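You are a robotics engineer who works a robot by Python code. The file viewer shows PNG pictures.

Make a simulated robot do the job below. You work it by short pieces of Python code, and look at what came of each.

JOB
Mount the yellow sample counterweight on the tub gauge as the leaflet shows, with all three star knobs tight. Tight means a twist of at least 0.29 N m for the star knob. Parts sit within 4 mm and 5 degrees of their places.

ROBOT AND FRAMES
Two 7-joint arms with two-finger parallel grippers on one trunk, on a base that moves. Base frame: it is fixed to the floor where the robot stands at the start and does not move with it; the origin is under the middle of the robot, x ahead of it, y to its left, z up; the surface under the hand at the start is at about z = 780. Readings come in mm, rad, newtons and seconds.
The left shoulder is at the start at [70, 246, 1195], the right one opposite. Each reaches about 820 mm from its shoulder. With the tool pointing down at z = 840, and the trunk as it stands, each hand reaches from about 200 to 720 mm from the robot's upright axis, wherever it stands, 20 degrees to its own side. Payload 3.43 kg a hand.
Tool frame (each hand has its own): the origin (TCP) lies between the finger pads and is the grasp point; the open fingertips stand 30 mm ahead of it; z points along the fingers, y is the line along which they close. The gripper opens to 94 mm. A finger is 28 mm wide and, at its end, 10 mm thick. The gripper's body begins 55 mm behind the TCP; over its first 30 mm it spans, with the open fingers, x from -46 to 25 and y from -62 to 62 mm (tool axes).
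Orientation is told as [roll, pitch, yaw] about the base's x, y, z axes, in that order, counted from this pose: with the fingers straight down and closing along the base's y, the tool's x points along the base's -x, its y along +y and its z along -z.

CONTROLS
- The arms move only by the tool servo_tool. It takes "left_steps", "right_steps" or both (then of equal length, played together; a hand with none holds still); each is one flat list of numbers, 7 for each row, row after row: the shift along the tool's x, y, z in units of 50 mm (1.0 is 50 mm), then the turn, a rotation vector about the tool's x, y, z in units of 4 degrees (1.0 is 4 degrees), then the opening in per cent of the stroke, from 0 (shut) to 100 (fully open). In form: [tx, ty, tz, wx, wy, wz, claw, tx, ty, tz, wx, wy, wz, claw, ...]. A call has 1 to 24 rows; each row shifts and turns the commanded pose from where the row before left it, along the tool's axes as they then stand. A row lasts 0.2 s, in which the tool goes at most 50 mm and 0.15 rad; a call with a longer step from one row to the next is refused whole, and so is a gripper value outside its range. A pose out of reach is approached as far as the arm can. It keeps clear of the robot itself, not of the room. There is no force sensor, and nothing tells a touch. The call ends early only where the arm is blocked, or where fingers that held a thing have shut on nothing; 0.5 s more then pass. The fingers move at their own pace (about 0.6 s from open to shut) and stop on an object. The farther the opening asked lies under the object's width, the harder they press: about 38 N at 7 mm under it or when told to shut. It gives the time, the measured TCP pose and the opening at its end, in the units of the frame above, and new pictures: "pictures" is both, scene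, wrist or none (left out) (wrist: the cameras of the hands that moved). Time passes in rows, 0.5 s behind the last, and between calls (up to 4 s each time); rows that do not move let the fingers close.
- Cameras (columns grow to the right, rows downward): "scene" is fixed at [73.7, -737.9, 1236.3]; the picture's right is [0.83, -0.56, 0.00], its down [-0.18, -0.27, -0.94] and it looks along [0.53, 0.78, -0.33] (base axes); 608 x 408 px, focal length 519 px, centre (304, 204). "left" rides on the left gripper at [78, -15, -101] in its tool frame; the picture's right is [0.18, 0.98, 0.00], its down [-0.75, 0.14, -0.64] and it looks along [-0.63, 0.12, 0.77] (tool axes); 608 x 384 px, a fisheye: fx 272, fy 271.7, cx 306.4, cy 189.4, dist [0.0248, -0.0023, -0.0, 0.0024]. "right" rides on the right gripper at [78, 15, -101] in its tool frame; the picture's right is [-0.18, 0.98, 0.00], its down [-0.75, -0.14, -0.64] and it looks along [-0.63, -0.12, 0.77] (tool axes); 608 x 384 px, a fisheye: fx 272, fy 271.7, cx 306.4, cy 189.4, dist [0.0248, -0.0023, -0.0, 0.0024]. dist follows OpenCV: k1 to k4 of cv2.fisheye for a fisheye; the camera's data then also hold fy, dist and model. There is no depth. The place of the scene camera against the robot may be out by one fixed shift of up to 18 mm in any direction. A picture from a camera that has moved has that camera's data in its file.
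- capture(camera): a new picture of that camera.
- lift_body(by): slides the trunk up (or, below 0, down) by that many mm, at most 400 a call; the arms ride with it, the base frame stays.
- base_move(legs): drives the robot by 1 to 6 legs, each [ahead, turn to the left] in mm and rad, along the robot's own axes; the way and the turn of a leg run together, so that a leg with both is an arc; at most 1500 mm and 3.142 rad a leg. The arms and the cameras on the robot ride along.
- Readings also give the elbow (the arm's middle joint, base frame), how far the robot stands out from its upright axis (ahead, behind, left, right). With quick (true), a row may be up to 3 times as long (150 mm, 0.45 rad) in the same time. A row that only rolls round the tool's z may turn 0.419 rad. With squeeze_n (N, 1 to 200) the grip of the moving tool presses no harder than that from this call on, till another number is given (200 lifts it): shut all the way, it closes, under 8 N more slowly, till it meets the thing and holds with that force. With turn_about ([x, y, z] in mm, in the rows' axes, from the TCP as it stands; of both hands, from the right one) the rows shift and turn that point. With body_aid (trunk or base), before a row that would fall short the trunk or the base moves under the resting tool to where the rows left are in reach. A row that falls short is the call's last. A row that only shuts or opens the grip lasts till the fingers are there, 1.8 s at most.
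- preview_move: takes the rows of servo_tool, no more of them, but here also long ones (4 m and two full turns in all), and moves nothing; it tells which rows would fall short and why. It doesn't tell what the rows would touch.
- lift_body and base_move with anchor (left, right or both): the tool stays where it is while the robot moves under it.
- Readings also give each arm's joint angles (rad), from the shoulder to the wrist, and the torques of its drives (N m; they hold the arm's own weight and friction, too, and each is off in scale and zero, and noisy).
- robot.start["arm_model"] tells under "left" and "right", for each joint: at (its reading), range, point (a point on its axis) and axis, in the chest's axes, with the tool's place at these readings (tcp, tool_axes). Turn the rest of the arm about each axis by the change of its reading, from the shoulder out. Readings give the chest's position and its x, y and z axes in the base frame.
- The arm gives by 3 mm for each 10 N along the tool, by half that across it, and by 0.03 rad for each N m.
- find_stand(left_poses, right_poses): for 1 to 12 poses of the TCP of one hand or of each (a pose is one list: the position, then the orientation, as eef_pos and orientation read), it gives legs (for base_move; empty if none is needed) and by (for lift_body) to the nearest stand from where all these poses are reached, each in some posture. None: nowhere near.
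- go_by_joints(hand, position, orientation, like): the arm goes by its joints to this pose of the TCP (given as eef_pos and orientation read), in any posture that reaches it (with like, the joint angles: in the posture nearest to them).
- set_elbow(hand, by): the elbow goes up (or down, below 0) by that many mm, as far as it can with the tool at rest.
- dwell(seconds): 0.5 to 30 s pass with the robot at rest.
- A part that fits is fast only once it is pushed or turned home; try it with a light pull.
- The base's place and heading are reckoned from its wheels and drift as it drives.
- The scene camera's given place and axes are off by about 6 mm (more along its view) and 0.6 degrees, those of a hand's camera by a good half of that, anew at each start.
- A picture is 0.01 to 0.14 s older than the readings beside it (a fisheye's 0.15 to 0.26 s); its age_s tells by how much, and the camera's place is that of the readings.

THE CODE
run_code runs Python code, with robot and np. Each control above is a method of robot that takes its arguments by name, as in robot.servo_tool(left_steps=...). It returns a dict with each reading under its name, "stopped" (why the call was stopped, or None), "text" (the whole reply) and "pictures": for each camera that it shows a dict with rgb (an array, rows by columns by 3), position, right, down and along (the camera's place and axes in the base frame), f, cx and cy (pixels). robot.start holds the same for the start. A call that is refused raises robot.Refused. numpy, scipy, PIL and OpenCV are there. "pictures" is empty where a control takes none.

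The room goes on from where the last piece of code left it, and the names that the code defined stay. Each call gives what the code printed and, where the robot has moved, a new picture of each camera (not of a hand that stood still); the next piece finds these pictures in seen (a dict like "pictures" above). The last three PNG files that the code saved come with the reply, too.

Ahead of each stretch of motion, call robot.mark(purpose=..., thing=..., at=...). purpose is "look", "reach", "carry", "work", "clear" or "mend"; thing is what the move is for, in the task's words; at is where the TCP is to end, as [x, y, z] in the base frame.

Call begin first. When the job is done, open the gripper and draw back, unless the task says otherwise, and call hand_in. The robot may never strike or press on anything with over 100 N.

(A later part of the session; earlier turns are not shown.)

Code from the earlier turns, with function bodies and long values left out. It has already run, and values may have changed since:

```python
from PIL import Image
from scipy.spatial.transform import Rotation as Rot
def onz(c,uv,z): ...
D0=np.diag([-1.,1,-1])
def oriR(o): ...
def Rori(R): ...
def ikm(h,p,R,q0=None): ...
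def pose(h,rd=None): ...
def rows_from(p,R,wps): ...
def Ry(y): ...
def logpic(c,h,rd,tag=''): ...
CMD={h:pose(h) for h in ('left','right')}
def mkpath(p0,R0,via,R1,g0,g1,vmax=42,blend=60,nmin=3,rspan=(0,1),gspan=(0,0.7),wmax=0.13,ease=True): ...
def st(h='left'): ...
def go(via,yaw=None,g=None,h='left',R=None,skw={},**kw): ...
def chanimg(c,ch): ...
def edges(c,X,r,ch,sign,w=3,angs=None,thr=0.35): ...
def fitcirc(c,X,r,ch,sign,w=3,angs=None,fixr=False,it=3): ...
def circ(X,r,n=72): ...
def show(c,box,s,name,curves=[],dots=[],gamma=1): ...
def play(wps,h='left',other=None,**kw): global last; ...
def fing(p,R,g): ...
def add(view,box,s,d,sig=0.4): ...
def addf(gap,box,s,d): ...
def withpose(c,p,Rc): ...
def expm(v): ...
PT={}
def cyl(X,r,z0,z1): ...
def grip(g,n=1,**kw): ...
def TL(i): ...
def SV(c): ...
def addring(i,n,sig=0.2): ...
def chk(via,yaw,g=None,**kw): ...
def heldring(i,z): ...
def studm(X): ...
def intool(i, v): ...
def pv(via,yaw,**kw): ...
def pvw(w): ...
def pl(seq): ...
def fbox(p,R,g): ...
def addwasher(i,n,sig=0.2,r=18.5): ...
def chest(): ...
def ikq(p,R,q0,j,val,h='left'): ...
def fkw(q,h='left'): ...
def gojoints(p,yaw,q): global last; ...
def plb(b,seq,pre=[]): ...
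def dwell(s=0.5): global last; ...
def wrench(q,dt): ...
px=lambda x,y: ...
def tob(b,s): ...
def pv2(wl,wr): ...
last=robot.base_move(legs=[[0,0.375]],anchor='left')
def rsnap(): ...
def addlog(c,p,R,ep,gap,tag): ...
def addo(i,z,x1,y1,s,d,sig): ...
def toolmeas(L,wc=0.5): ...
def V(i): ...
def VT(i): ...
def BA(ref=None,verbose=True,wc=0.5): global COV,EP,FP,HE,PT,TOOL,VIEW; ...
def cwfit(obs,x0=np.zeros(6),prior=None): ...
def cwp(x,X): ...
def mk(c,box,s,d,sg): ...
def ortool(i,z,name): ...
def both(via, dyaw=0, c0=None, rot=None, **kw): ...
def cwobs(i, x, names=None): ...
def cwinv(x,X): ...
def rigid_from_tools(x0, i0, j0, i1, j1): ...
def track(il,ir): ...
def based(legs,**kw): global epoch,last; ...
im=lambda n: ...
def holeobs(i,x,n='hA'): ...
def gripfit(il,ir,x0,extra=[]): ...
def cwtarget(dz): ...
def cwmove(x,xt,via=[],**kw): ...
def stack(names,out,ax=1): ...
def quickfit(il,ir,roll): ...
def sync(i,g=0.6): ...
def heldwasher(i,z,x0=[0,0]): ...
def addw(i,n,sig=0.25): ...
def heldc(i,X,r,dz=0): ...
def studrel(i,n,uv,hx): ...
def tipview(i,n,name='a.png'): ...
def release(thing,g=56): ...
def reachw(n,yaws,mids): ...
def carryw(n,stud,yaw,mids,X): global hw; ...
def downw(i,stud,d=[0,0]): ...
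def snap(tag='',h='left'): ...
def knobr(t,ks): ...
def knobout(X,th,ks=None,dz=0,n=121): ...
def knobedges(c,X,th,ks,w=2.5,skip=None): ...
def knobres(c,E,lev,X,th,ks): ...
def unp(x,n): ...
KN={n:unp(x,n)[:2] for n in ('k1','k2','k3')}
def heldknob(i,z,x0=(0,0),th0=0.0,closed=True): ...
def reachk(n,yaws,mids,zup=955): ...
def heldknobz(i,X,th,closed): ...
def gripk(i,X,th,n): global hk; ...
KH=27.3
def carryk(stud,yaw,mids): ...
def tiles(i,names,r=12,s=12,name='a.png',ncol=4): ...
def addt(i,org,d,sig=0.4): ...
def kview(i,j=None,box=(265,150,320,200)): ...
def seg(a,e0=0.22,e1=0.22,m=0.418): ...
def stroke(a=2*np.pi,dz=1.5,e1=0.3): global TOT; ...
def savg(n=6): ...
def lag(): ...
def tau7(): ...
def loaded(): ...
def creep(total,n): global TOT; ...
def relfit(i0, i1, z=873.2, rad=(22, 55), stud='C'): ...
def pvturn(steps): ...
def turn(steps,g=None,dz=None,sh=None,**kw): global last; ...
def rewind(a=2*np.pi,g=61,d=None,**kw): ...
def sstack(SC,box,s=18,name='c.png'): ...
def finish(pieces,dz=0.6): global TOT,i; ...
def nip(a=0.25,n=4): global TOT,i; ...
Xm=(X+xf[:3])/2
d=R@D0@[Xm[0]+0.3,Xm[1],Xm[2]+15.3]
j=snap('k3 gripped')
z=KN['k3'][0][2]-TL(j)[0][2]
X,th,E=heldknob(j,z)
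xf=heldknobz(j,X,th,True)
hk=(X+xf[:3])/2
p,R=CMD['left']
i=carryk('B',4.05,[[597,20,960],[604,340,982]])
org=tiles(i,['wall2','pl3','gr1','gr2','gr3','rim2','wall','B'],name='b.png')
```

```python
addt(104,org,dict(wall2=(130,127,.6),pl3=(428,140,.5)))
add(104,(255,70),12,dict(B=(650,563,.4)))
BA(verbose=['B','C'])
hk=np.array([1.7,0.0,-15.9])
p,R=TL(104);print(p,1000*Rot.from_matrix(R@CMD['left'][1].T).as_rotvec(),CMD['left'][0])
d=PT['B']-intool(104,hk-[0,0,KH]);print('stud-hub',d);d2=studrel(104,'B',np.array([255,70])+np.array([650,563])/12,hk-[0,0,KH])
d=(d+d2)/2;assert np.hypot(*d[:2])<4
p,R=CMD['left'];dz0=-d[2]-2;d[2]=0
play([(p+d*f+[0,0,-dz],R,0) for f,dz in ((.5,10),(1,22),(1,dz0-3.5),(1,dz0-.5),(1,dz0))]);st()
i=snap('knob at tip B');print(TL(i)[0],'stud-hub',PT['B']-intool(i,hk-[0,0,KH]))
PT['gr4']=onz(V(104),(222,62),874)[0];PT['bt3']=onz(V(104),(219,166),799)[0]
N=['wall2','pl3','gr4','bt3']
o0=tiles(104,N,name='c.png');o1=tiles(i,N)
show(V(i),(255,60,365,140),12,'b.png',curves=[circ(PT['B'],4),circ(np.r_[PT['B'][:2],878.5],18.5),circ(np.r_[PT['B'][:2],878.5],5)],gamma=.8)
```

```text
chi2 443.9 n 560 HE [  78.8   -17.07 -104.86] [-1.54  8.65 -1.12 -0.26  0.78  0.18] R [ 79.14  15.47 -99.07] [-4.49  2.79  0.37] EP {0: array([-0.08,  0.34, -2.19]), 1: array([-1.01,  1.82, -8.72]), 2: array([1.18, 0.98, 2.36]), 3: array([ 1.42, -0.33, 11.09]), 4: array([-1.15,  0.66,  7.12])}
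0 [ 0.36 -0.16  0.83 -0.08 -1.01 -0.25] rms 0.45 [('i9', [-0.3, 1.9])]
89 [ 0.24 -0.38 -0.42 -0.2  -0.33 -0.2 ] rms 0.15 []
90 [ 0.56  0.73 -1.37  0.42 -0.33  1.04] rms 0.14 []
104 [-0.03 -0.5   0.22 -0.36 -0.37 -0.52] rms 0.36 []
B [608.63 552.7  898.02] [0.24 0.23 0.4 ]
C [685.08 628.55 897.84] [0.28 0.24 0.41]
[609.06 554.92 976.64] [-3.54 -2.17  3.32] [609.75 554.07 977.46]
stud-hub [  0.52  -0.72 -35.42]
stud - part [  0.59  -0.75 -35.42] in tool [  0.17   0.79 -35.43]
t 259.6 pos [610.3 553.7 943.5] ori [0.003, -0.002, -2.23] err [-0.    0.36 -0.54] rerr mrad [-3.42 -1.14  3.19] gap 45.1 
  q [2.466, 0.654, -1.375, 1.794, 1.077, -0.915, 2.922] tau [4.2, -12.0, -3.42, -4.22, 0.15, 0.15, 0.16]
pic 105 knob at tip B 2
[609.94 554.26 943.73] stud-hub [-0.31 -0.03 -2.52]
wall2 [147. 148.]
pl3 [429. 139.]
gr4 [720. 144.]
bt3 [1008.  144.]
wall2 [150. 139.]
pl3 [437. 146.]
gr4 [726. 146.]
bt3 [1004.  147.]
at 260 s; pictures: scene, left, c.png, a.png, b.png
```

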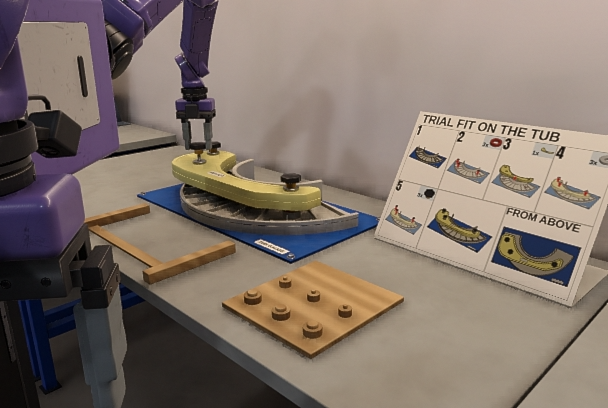

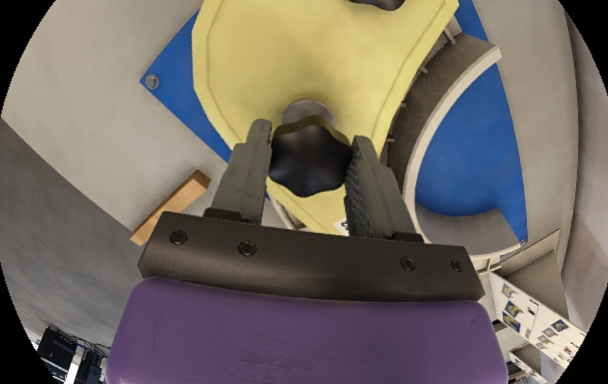

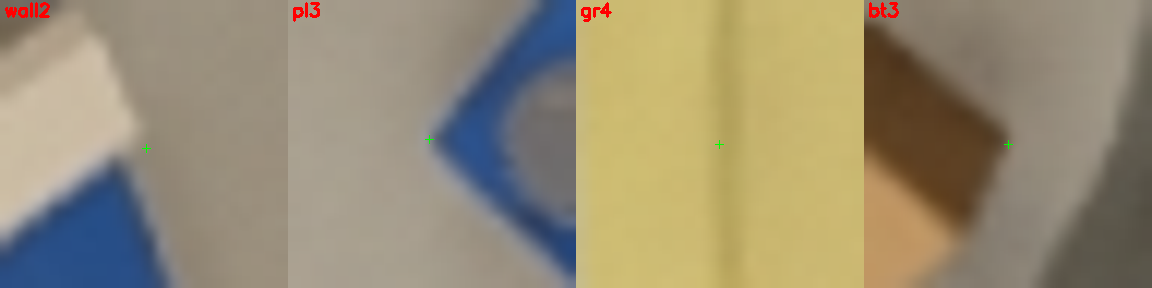

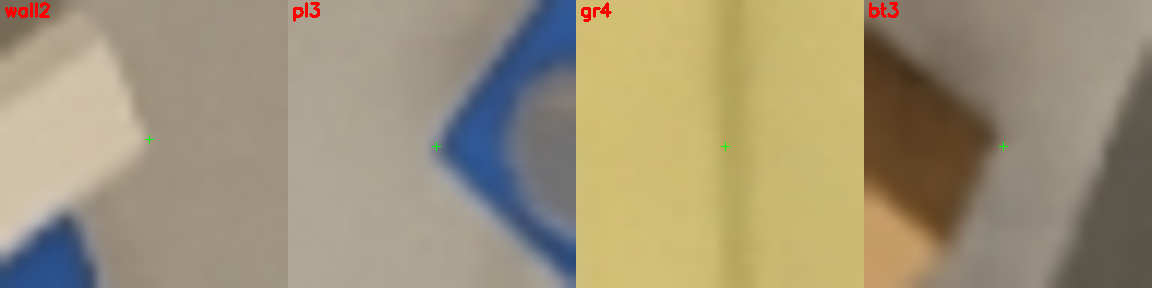

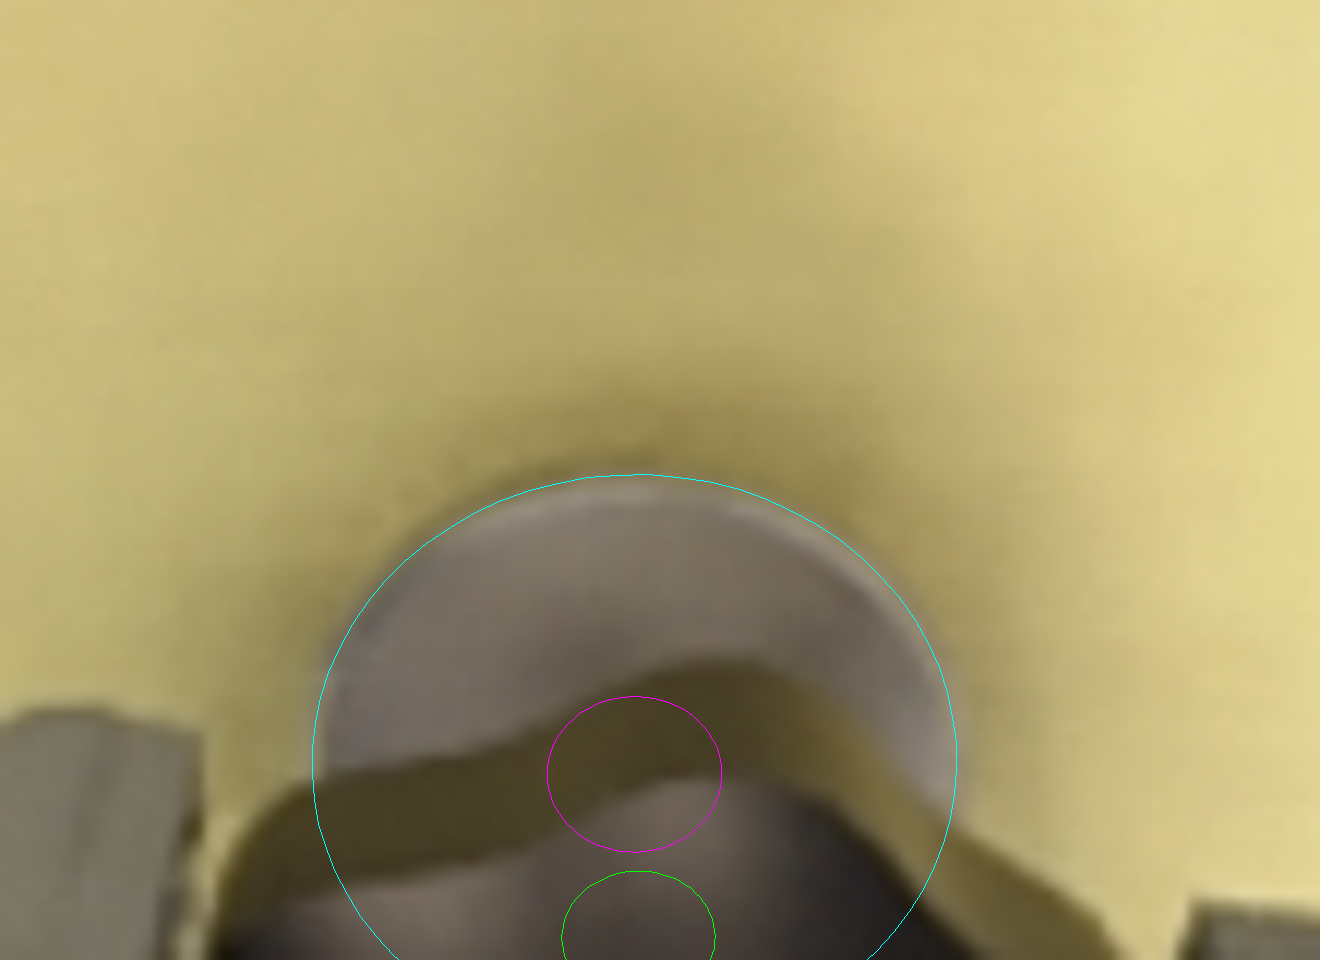

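```python
p,R=CMD['left'];d=np.array([-0.3,-0.2,0])
play([(p+d+[0,0,-dz],R,0) for dz in (3,7.5,12.5,16.3)]);st();print(last["left joints allow a turn about the tool's z of"])
i=snap('knob on thread B');print(TL(i)[0],CMD['left'][0],'stud-hub',PT['B']-intool(i,hk-[0,0,KH]));kview(i,box=(172,125,227,175))
print(pvturn([0.4]*16+[0.1]*8))
```

```text
t 260.8 pos [609.5 553.2 927.3] ori [0.002, -0.002, -2.227] err [-0.5   0.06 -0.44] rerr mrad [-2.81 -0.36  6.19] gap 45.1 
  q [2.452, 0.688, -1.346, 1.784, 1.079, -0.878, 2.906] tau [4.38, -9.64, -2.57, -3.55, 0.2, -0.24, 0.13]
[6.283, -0.175]
pic 106 knob on thread B 2
[609.2 554.1 927.7] [610.   553.14 927.74] stud-hub [ 0.43  0.08 13.52]
left hand would fall short: row 17, 18, 19, 20, 21, 22, 23, 24 (row 17: joint 1, 7 at its end (1 is at the shoulder); short by 3.0 mm and 0.122 rad; another posture of the arm reaches the last pose; w
at 261 s; pictures: scene, left, a.png
```

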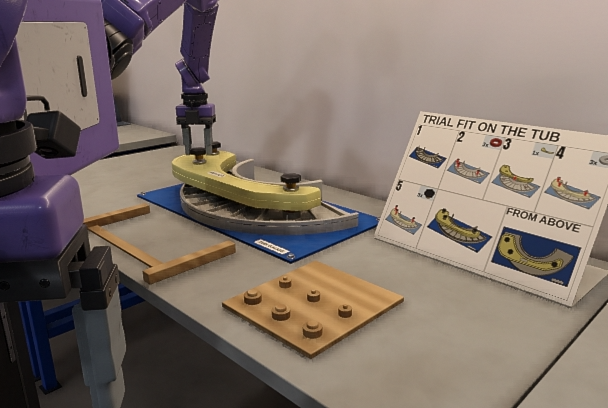

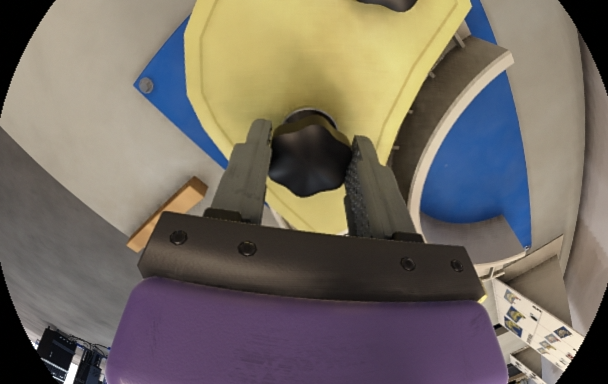

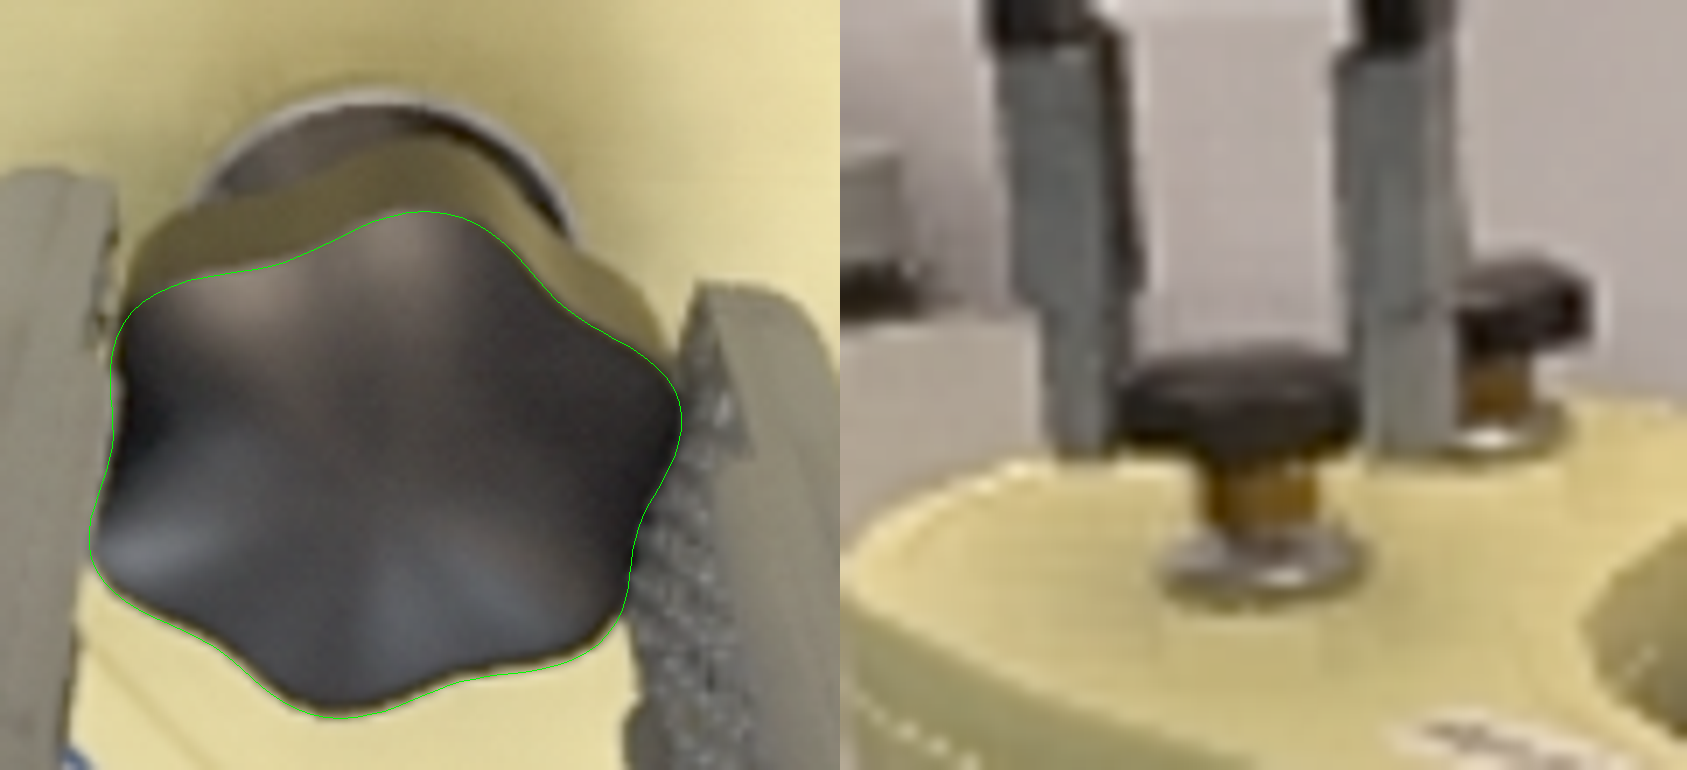

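```python
robot.mark(purpose='work',thing='star knob',at=[608.6,552.7,921])
SC=[savg()]
ab=np.array([-1.6,0.0,0]);s=seg(6.1,0.14,0.3);p0,R0=CMD['left']
turn(s,dz=[2.2]+[0]*(len(s)-1),turn_about=[float(x) for x in ab])
p,R=CMD['left'];CMD['left']=(p+R0@ab-R@ab,R);TOT=6.1
st();i=snap('turn B1');print(TOT,TL(i)[0],CMD['left'][0],last['left_elbow']);kview(i,box=(172,125,227,175));SC.append(savg());sstack(SC,(186,142,212,168))
```

```text
t 264.6 turn 6.10 err [0.5  1.36 2.16] lag 7.0 tau7 0.15 gap 45.1 q7 -2.88 [0.175, -6.283]
t 264.6 pos [610.5 554.5 927.7] ori [0.003, 0.0, -2.043] err [0.74 1.2  2.16] rerr mrad [-1.37 -2.67  7.  ] gap 45.1 
  q [2.855, 0.754, -1.4, 1.782, 0.482, -0.696, -2.88] tau [2.9, -12.3, -0.55, -3.08, 0.07, -0.05, 0.15]
pic 107 turn B1 2
6.1 [609.58 554.29 927.4 ] [609.76 553.3  925.54] [488.7, 380.2, 1375.9]
at 265 s; pictures: scene, left, a.png, c.png
```

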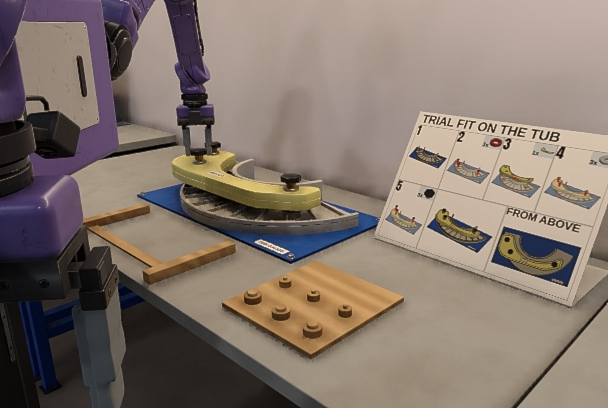

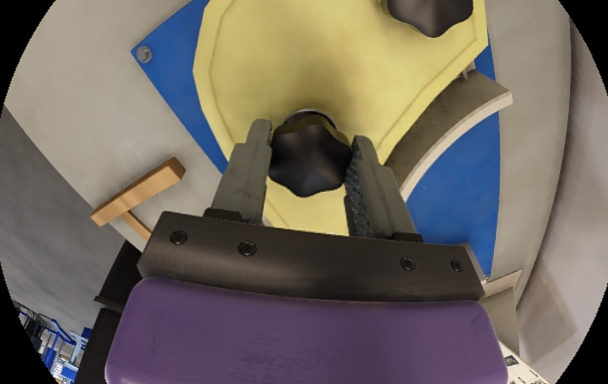

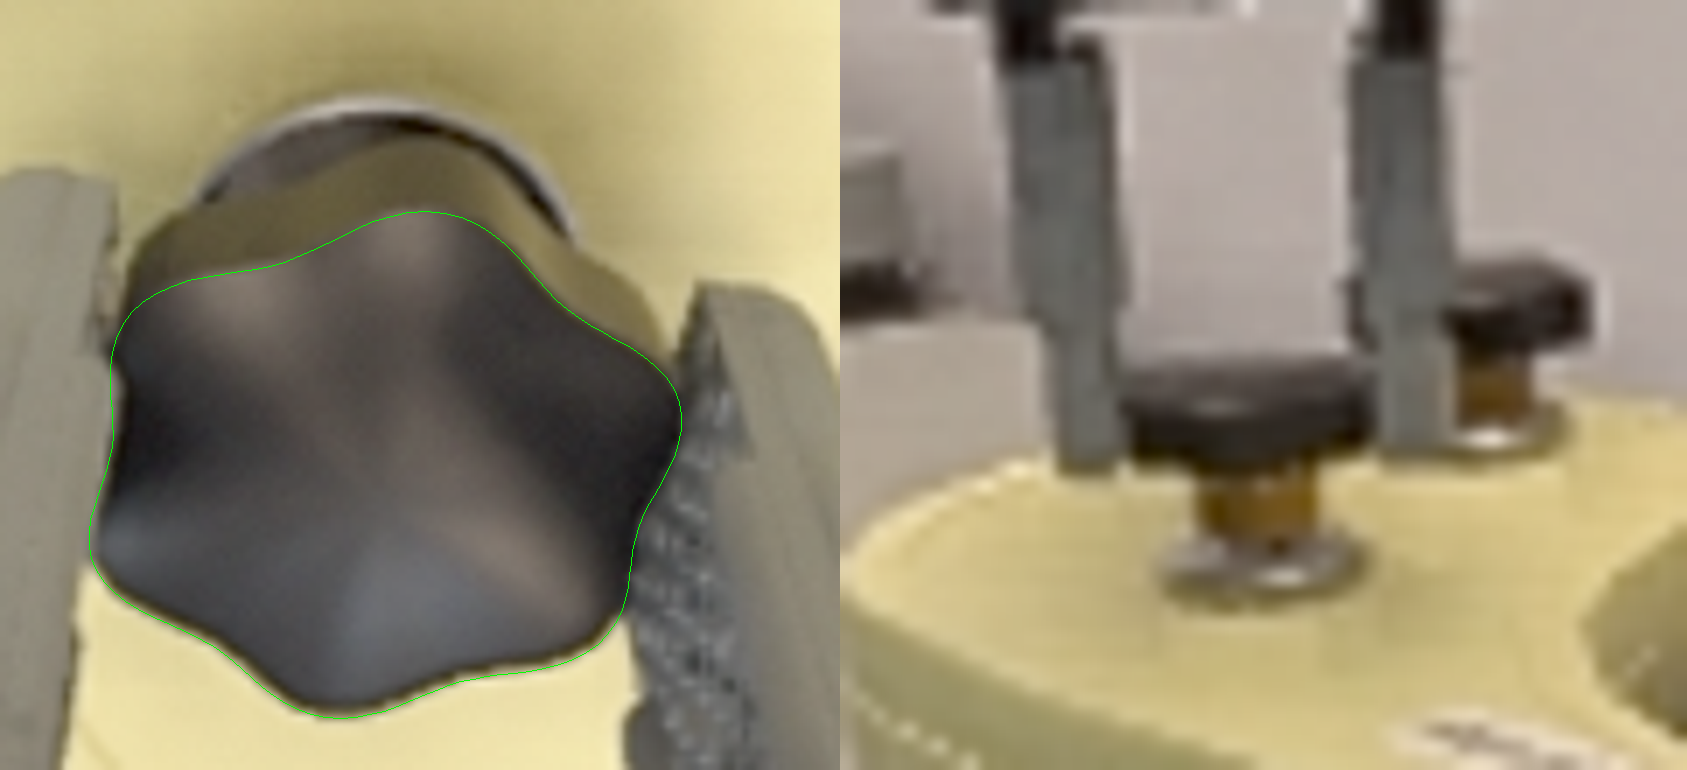

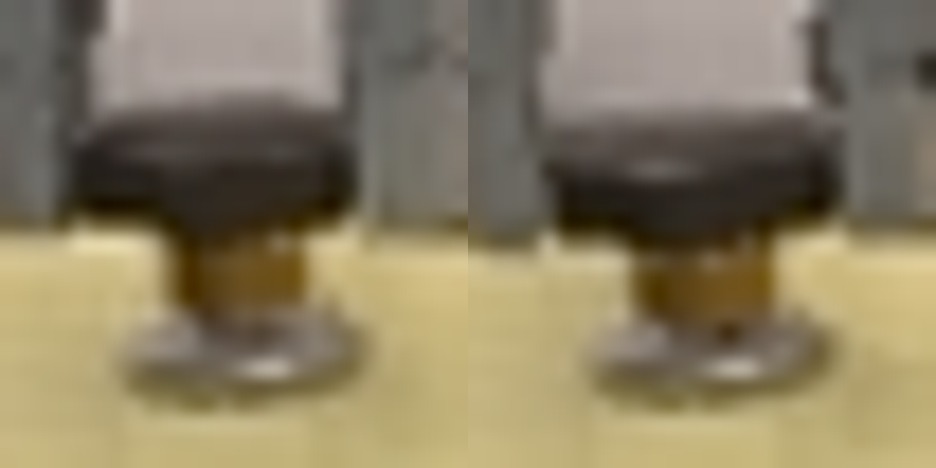

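```python
rewind(6.01,d=[-0.9,-1.2,0]);stroke(6.01,1.3);SC.append(savg())
if not loaded():
    rewind(5.76);stroke(5.76,1.3);SC.append(savg())
if not loaded():
    rewind(5.76,squeeze_n=28);stroke(5.76,1.3);SC.append(savg())
st();i=snap('turn B4');print(TOT,TL(i)[0],CMD['left'][0]);kview(i,box=(172,125,227,175));X,th,E=heldknob(i,-14,(0.5,0),0.27)
sstack(SC,(186,142,212,168),13)
```

```text
t 269.6 turn -6.01 err [ 0.04  0.9  -2.24] lag 6.2 tau7 0.09 gap 44.0 q7 2.712 [6.109, -0.175]
t 273.4 turn 6.01 err [-0.86  1.1  -0.54] lag -3.0 tau7 0.06 gap 44.0 q7 -2.932 [0.175, -6.283]
t 278.2 turn -5.76 err [-1.06  0.9  -0.34] lag 6.2 tau7 0.07 gap 44.0 q7 2.457 [5.934, -0.524]
t 281.8 turn 5.76 err [ 0.04  0.5  -0.14] lag -2.0 tau7 0.06 gap 44.0 q7 -2.957 [0.175, -6.283]
t 286.4 turn -5.76 err [0.14 0.8  0.16] lag 2.2 tau7 0.14 gap 44.0 q7 2.463 [5.934, -0.524]
t 290.0 turn 5.76 err [ 0.54  0.2  -1.44] lag -4.0 tau7 0.08 gap 44.1 q7 -2.995 [0.175, -6.283]
t 290.0 pos [609.4 552.3 920.2] ori [0.001, 0.002, -2.054] err [ 0.54  0.2  -1.44] rerr mrad [ 1.31 -1.81 -4.  ] gap 44.1 
  q [2.761, 0.75, -1.379, 1.789, 0.628, -0.698, -2.995] tau [3.49, -14.14, -1.44, -4.45, 0.08, 0.08, 0.08]
pic 108 turn B4 2
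23.629999999999995 [609.18 552.2  920.06] [608.86 552.1  921.64]
knob 108 [ 0.9  -0.04] z -14 th 0.282 n 43 res 0.19
at 290 s; pictures: scene, left, a.png, c.png
```

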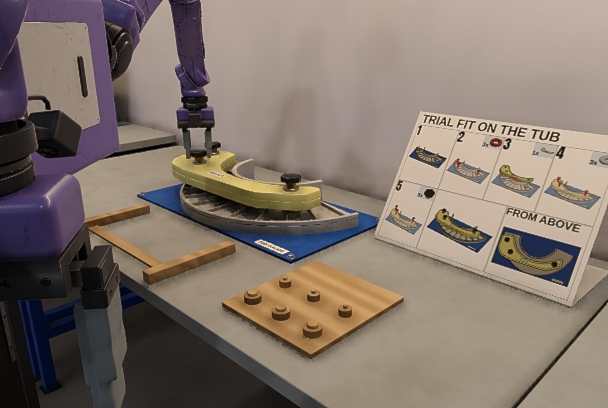

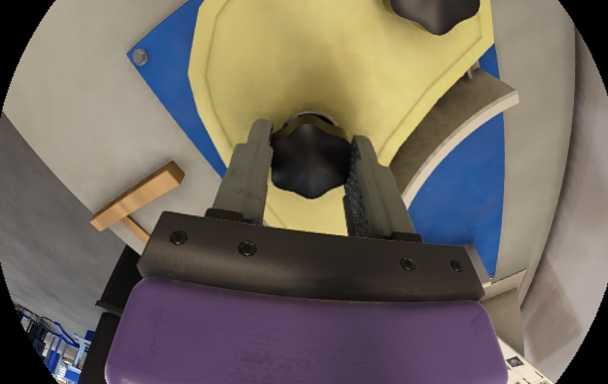

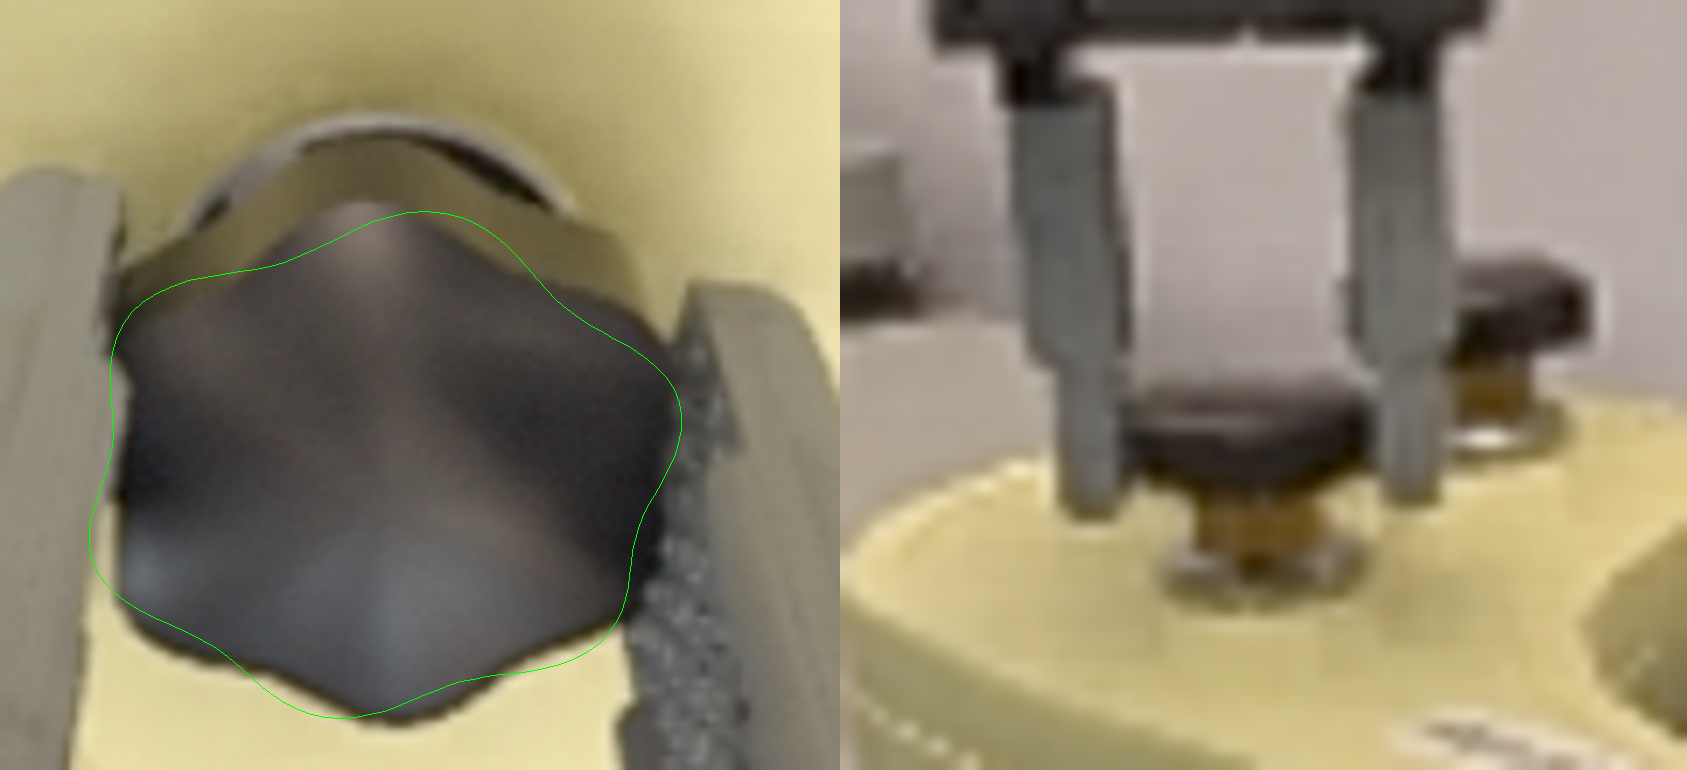

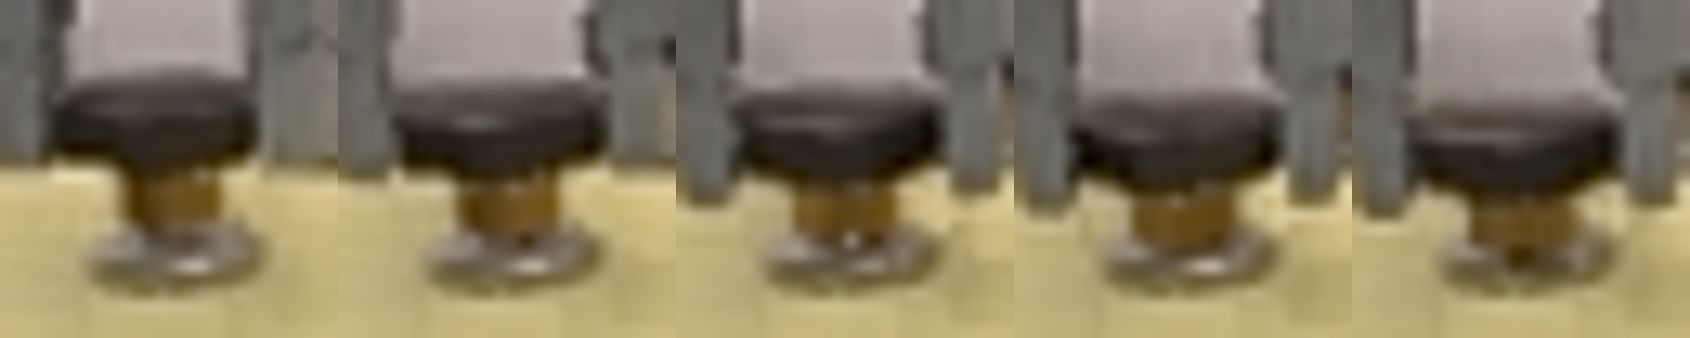

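```python
rewind(3.665);stroke(2.3,0.5)
for k in range(3):
    T=0.05-tau7()
    if T>0.52: break
    a=float(np.clip((0.63-T)/0.68,0.15,0.41));turn([a]);TOT+=a
i=snap('nip B');X,th,E=heldknob(i,-14,(0.5,0),-0.24);print(TOT);kview(i,box=(172,125,227,175))
```

```text
t 293.9 turn -3.67 err [ 0.54 -0.2  -1.44] lag 4.0 tau7 0.2 gap 44.1 q7 0.379 [3.84, -2.618]
t 295.9 turn 2.30 err [ 0.24  0.4  -1.44] lag 11.0 tau7 -0.16 gap 44.1 q7 -1.817 [1.571, -4.887]
t 296.7 turn 0.41 err [ 0.84  1.2  -0.84] lag 22.0 tau7 -0.4 gap 44.1 q7 -2.182 [1.047, -5.236]
t 297.7 turn 0.26 err [ 0.94  1.4  -0.94] lag 25.7 tau7 -0.74 gap 44.4 q7 -2.403 [0.873, -5.585]
pic 109 nip B 2
knob 109 [1.37 0.04] z -14 th -0.235 n 44 res 0.13
26.60470588235294
at 298 s; pictures: scene, left, a.png
```

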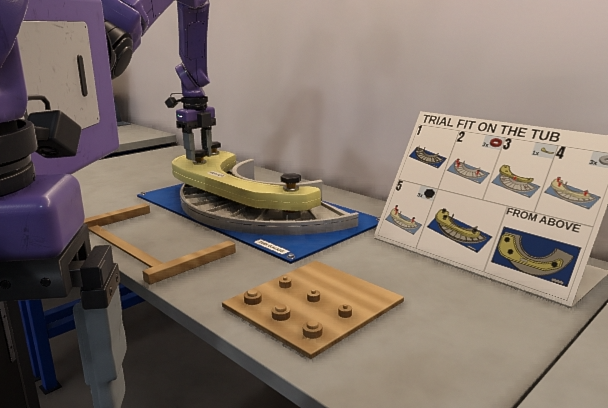

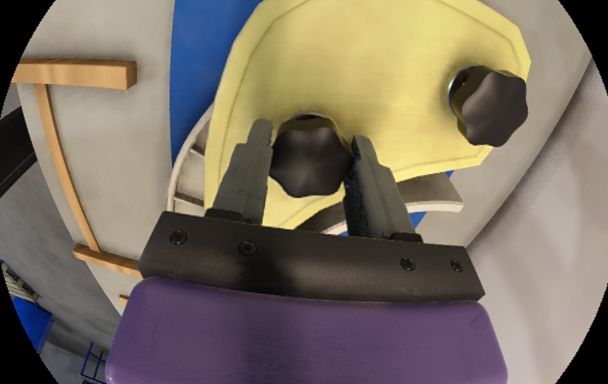

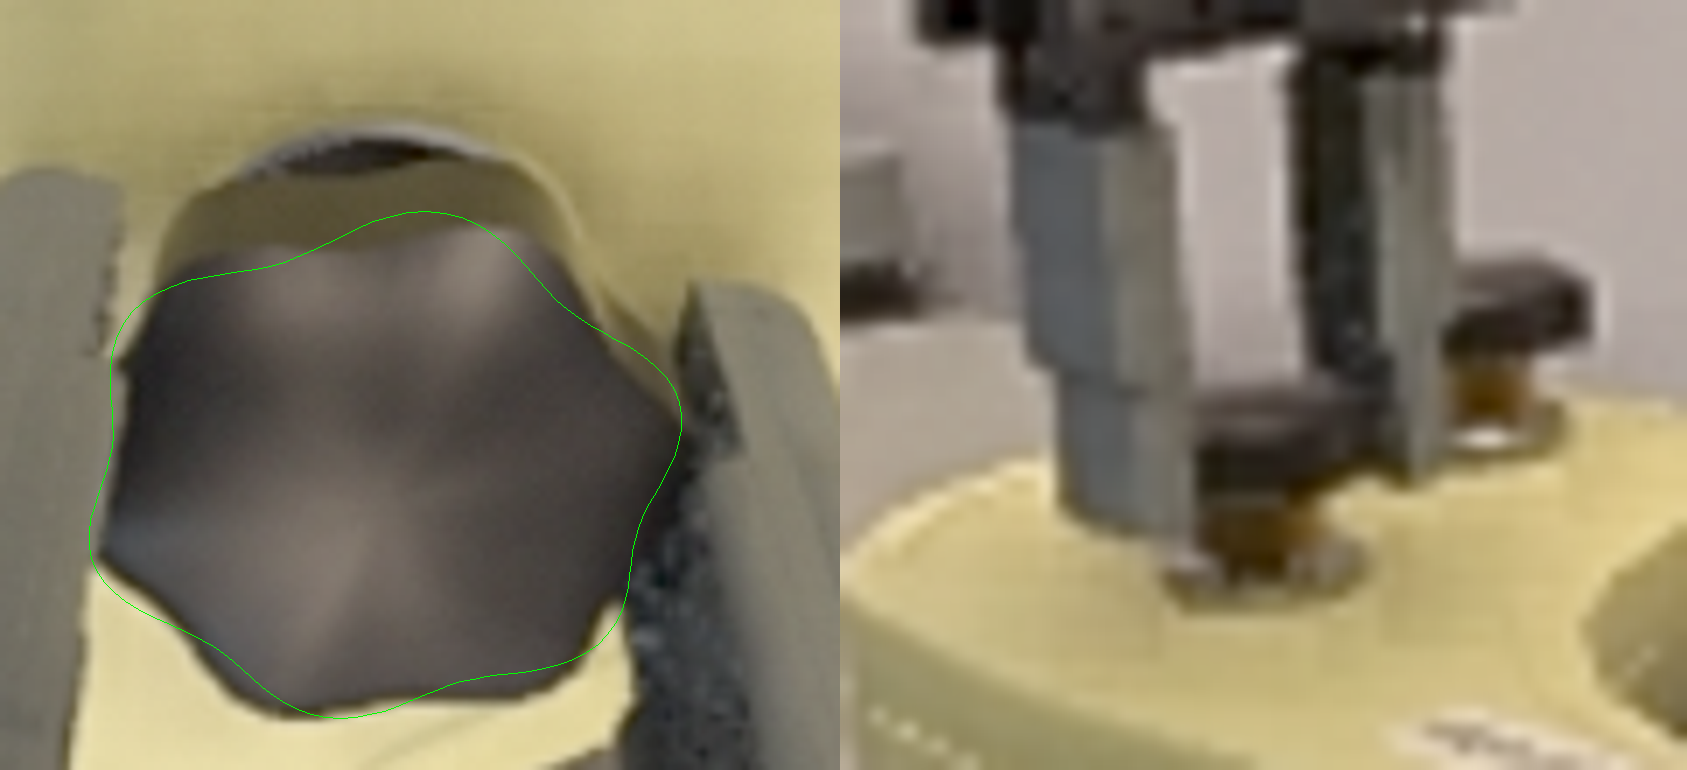

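```python
p,R=CMD['left'];tg=[560,520,1090]
w=mkpath(p,R,[[p[0],p[1],990],tg],R,70,100,vmax=45,blend=35,gspan=(0.2,0.9))
w.append((np.array(tg)+[0,0,0.5],R,100))
t=pvw(w);print(t);assert 'every' in t
robot.mark(purpose='clear',thing='star knob',at=tg)
play([(p,R,70)]+w,squeeze_n=200);st()
i=snap('final')
Image.fromarray(np.asarray(V(i)['rgb'])).resize((1520,960),Image.BICUBIC).save('a.png')
sc=savg();show(sc,(130,125,380,270),6,'b.png',gamma=.8);show(sc,(370,105,608,310),6,'c.png',gamma=.9)
```

```text
every row is in reach
t 300.1 pos [ 560.1  520.1 1089.7] ori [0.002, -0.002, -1.362] err [ 0.1  0.1 -0.8] rerr mrad [-1.54 -2.37 -2.29] gap 94.0 
  q [2.724, 0.232, -1.606, 2.026, 0.836, -1.136, -2.299] tau [3.78, -10.99, -2.67, -6.03, 0.0, 0.05, 0.17]
pic 110 final 2
at 300 s; pictures: scene, left, a.png, b.png, c.png
```

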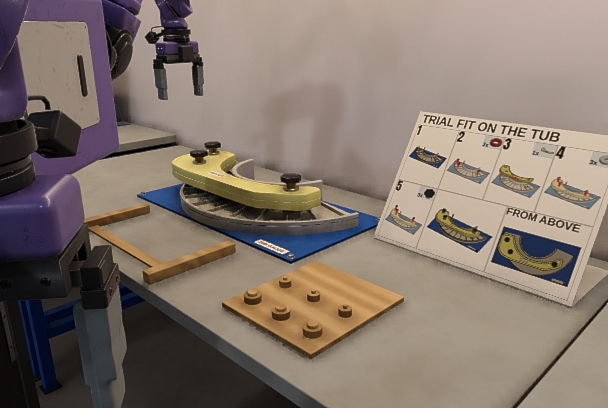

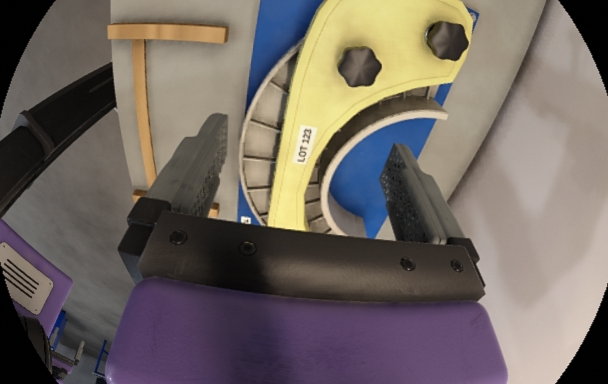

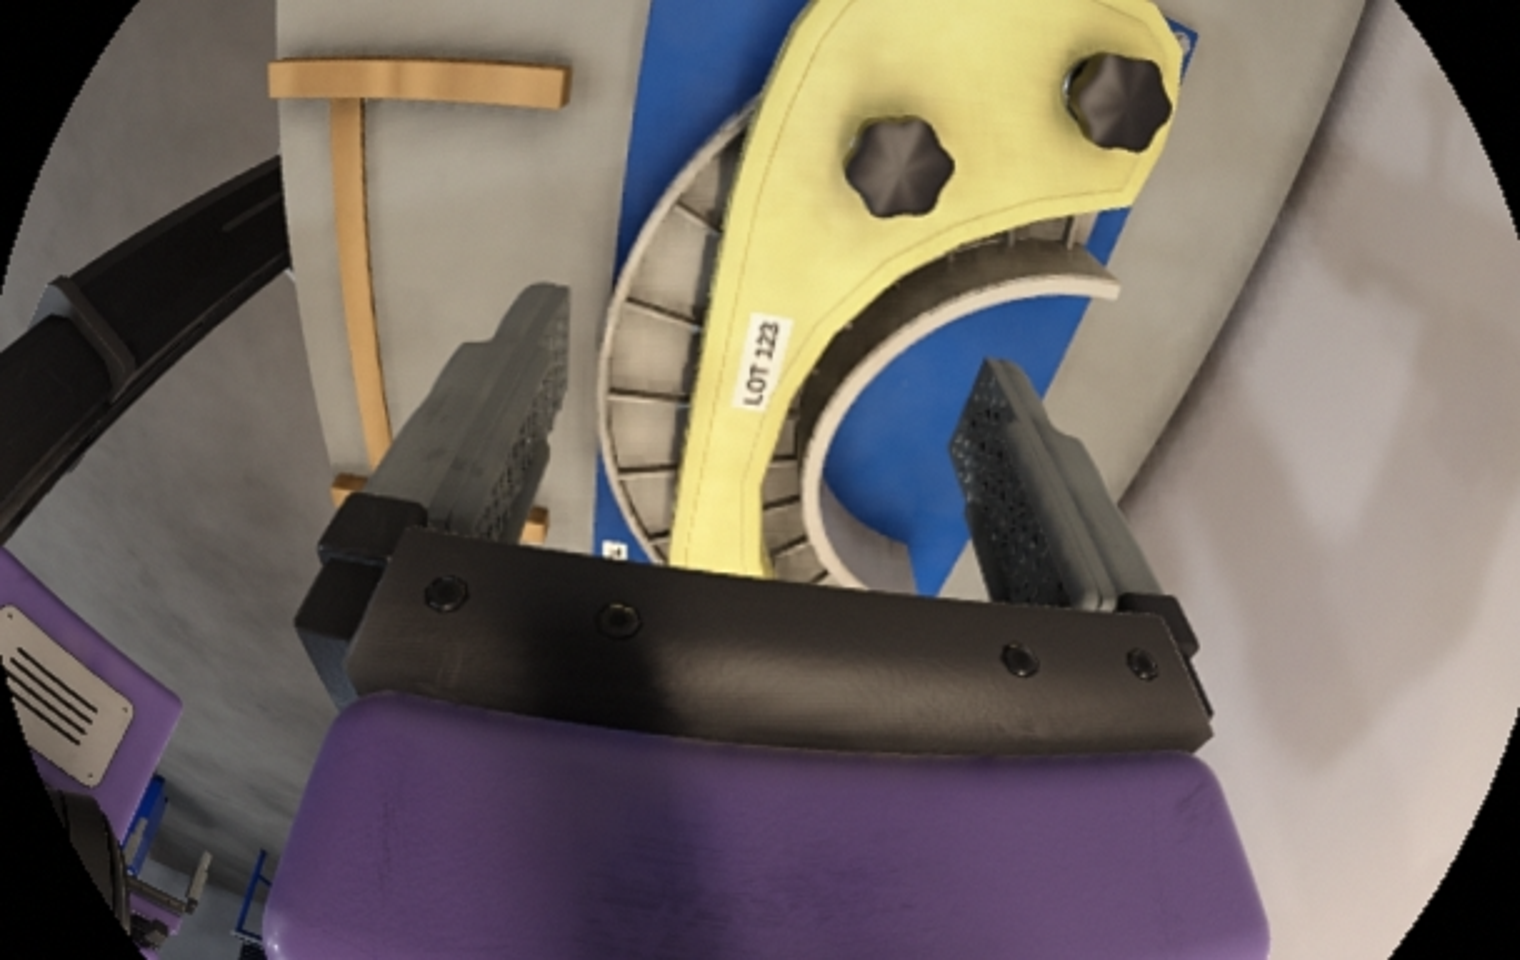

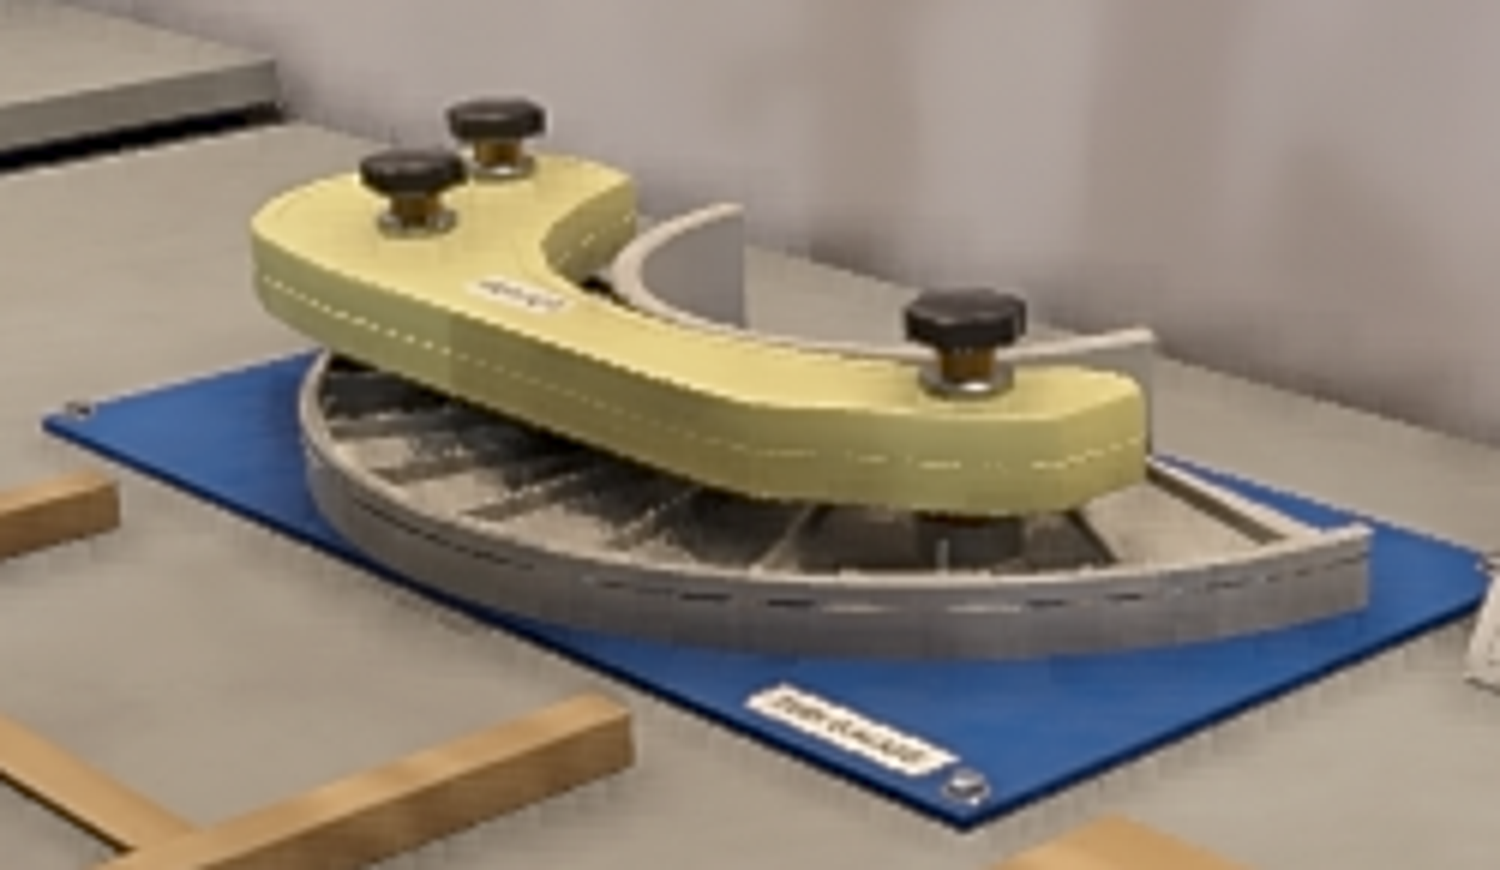

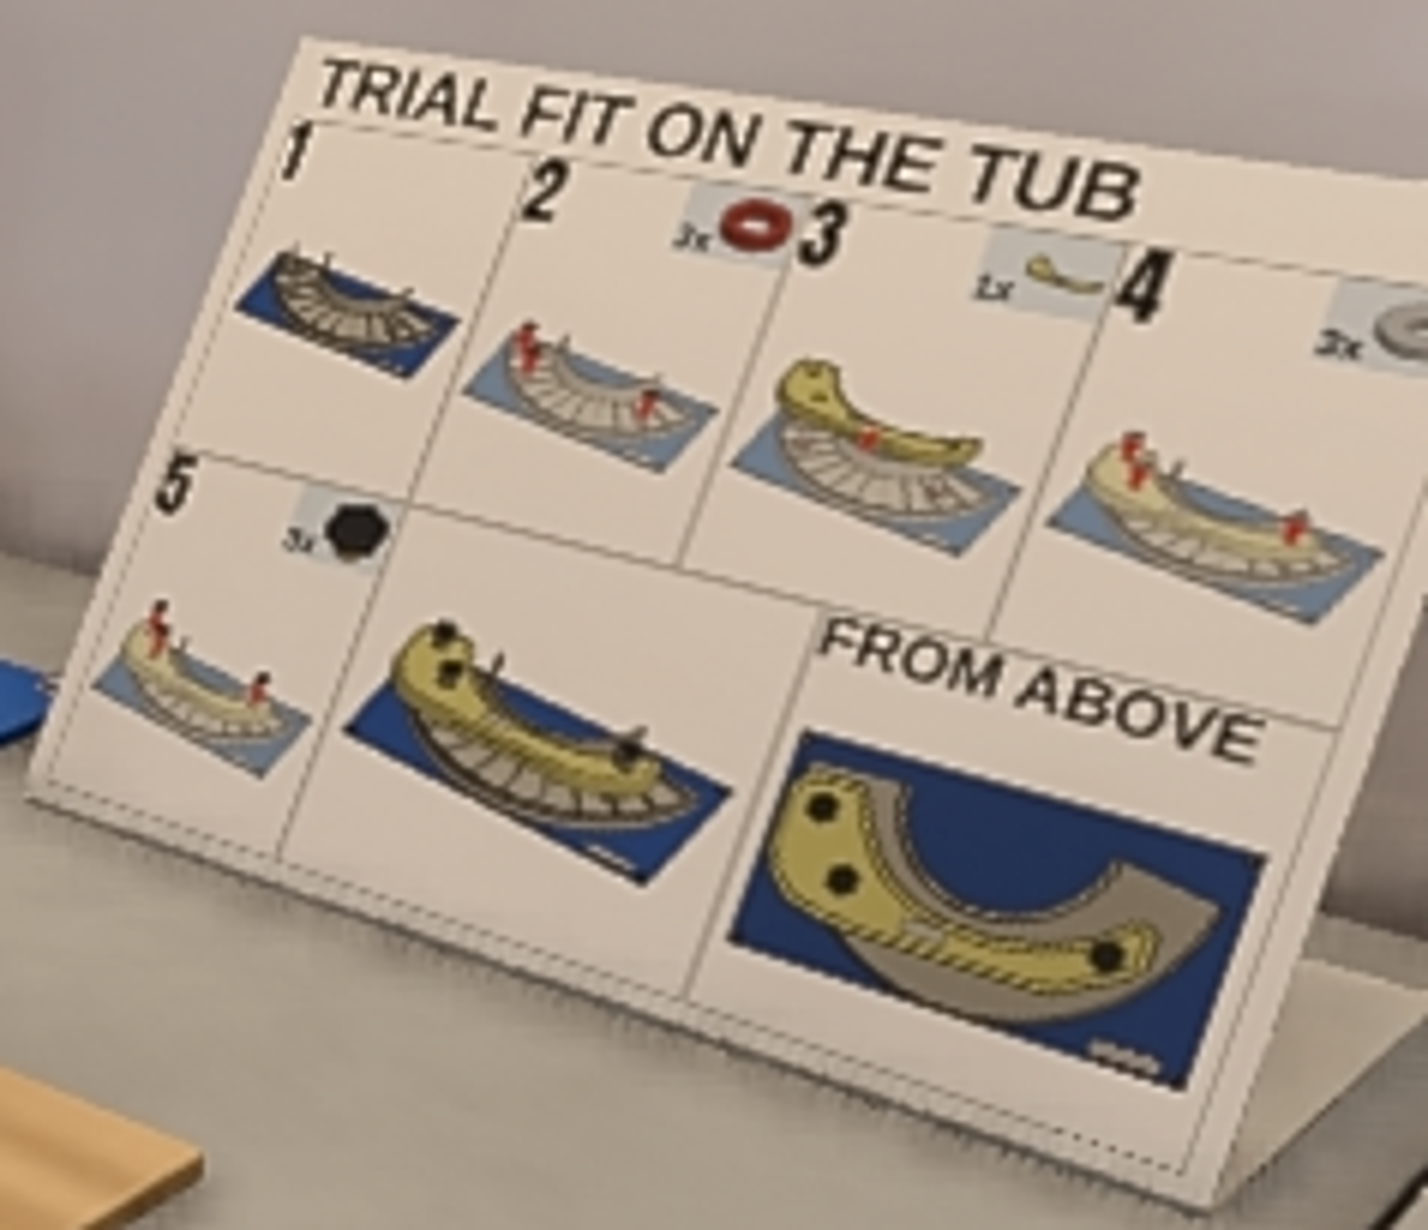

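```python
def yawof(i): R=TL(i)[1]@D0;return np.arctan2(R[1,0],R[0,0])
X,tA,E=heldknob(86,-13,(-1,0),-0.1);aA=yawof(86)+tA
X,tC,E=heldknob(101,-14,(0.5,0),0.28);aC=yawof(101)+tC
aB=yawof(109)-0.235
K={n:knobout(np.r_[PT[n][:2],906.3],a) for n,a in (('A',aA),('B',aB),('C',aC))}
show(V(110),(325,10,485,100),9,'a.png',curves=[K['B'],K['C']],gamma=.8)
show(sc,(272,165,310,197),26,'b.png',curves=[K['A']],gamma=.7)
cr=robot.capture(camera='right')['pictures']['right'];print(last['right_finger_gap'],last['left_finger_gap'])
```

```text
knob 86 [-1.51  0.36] z -13 th -0.084 n 44 res 0.16
knob 101 [-0.72  0.93] z -14 th 0.277 n 47 res 0.18
94.1 94.0
at 300 s; pictures: a.png, b.png
```

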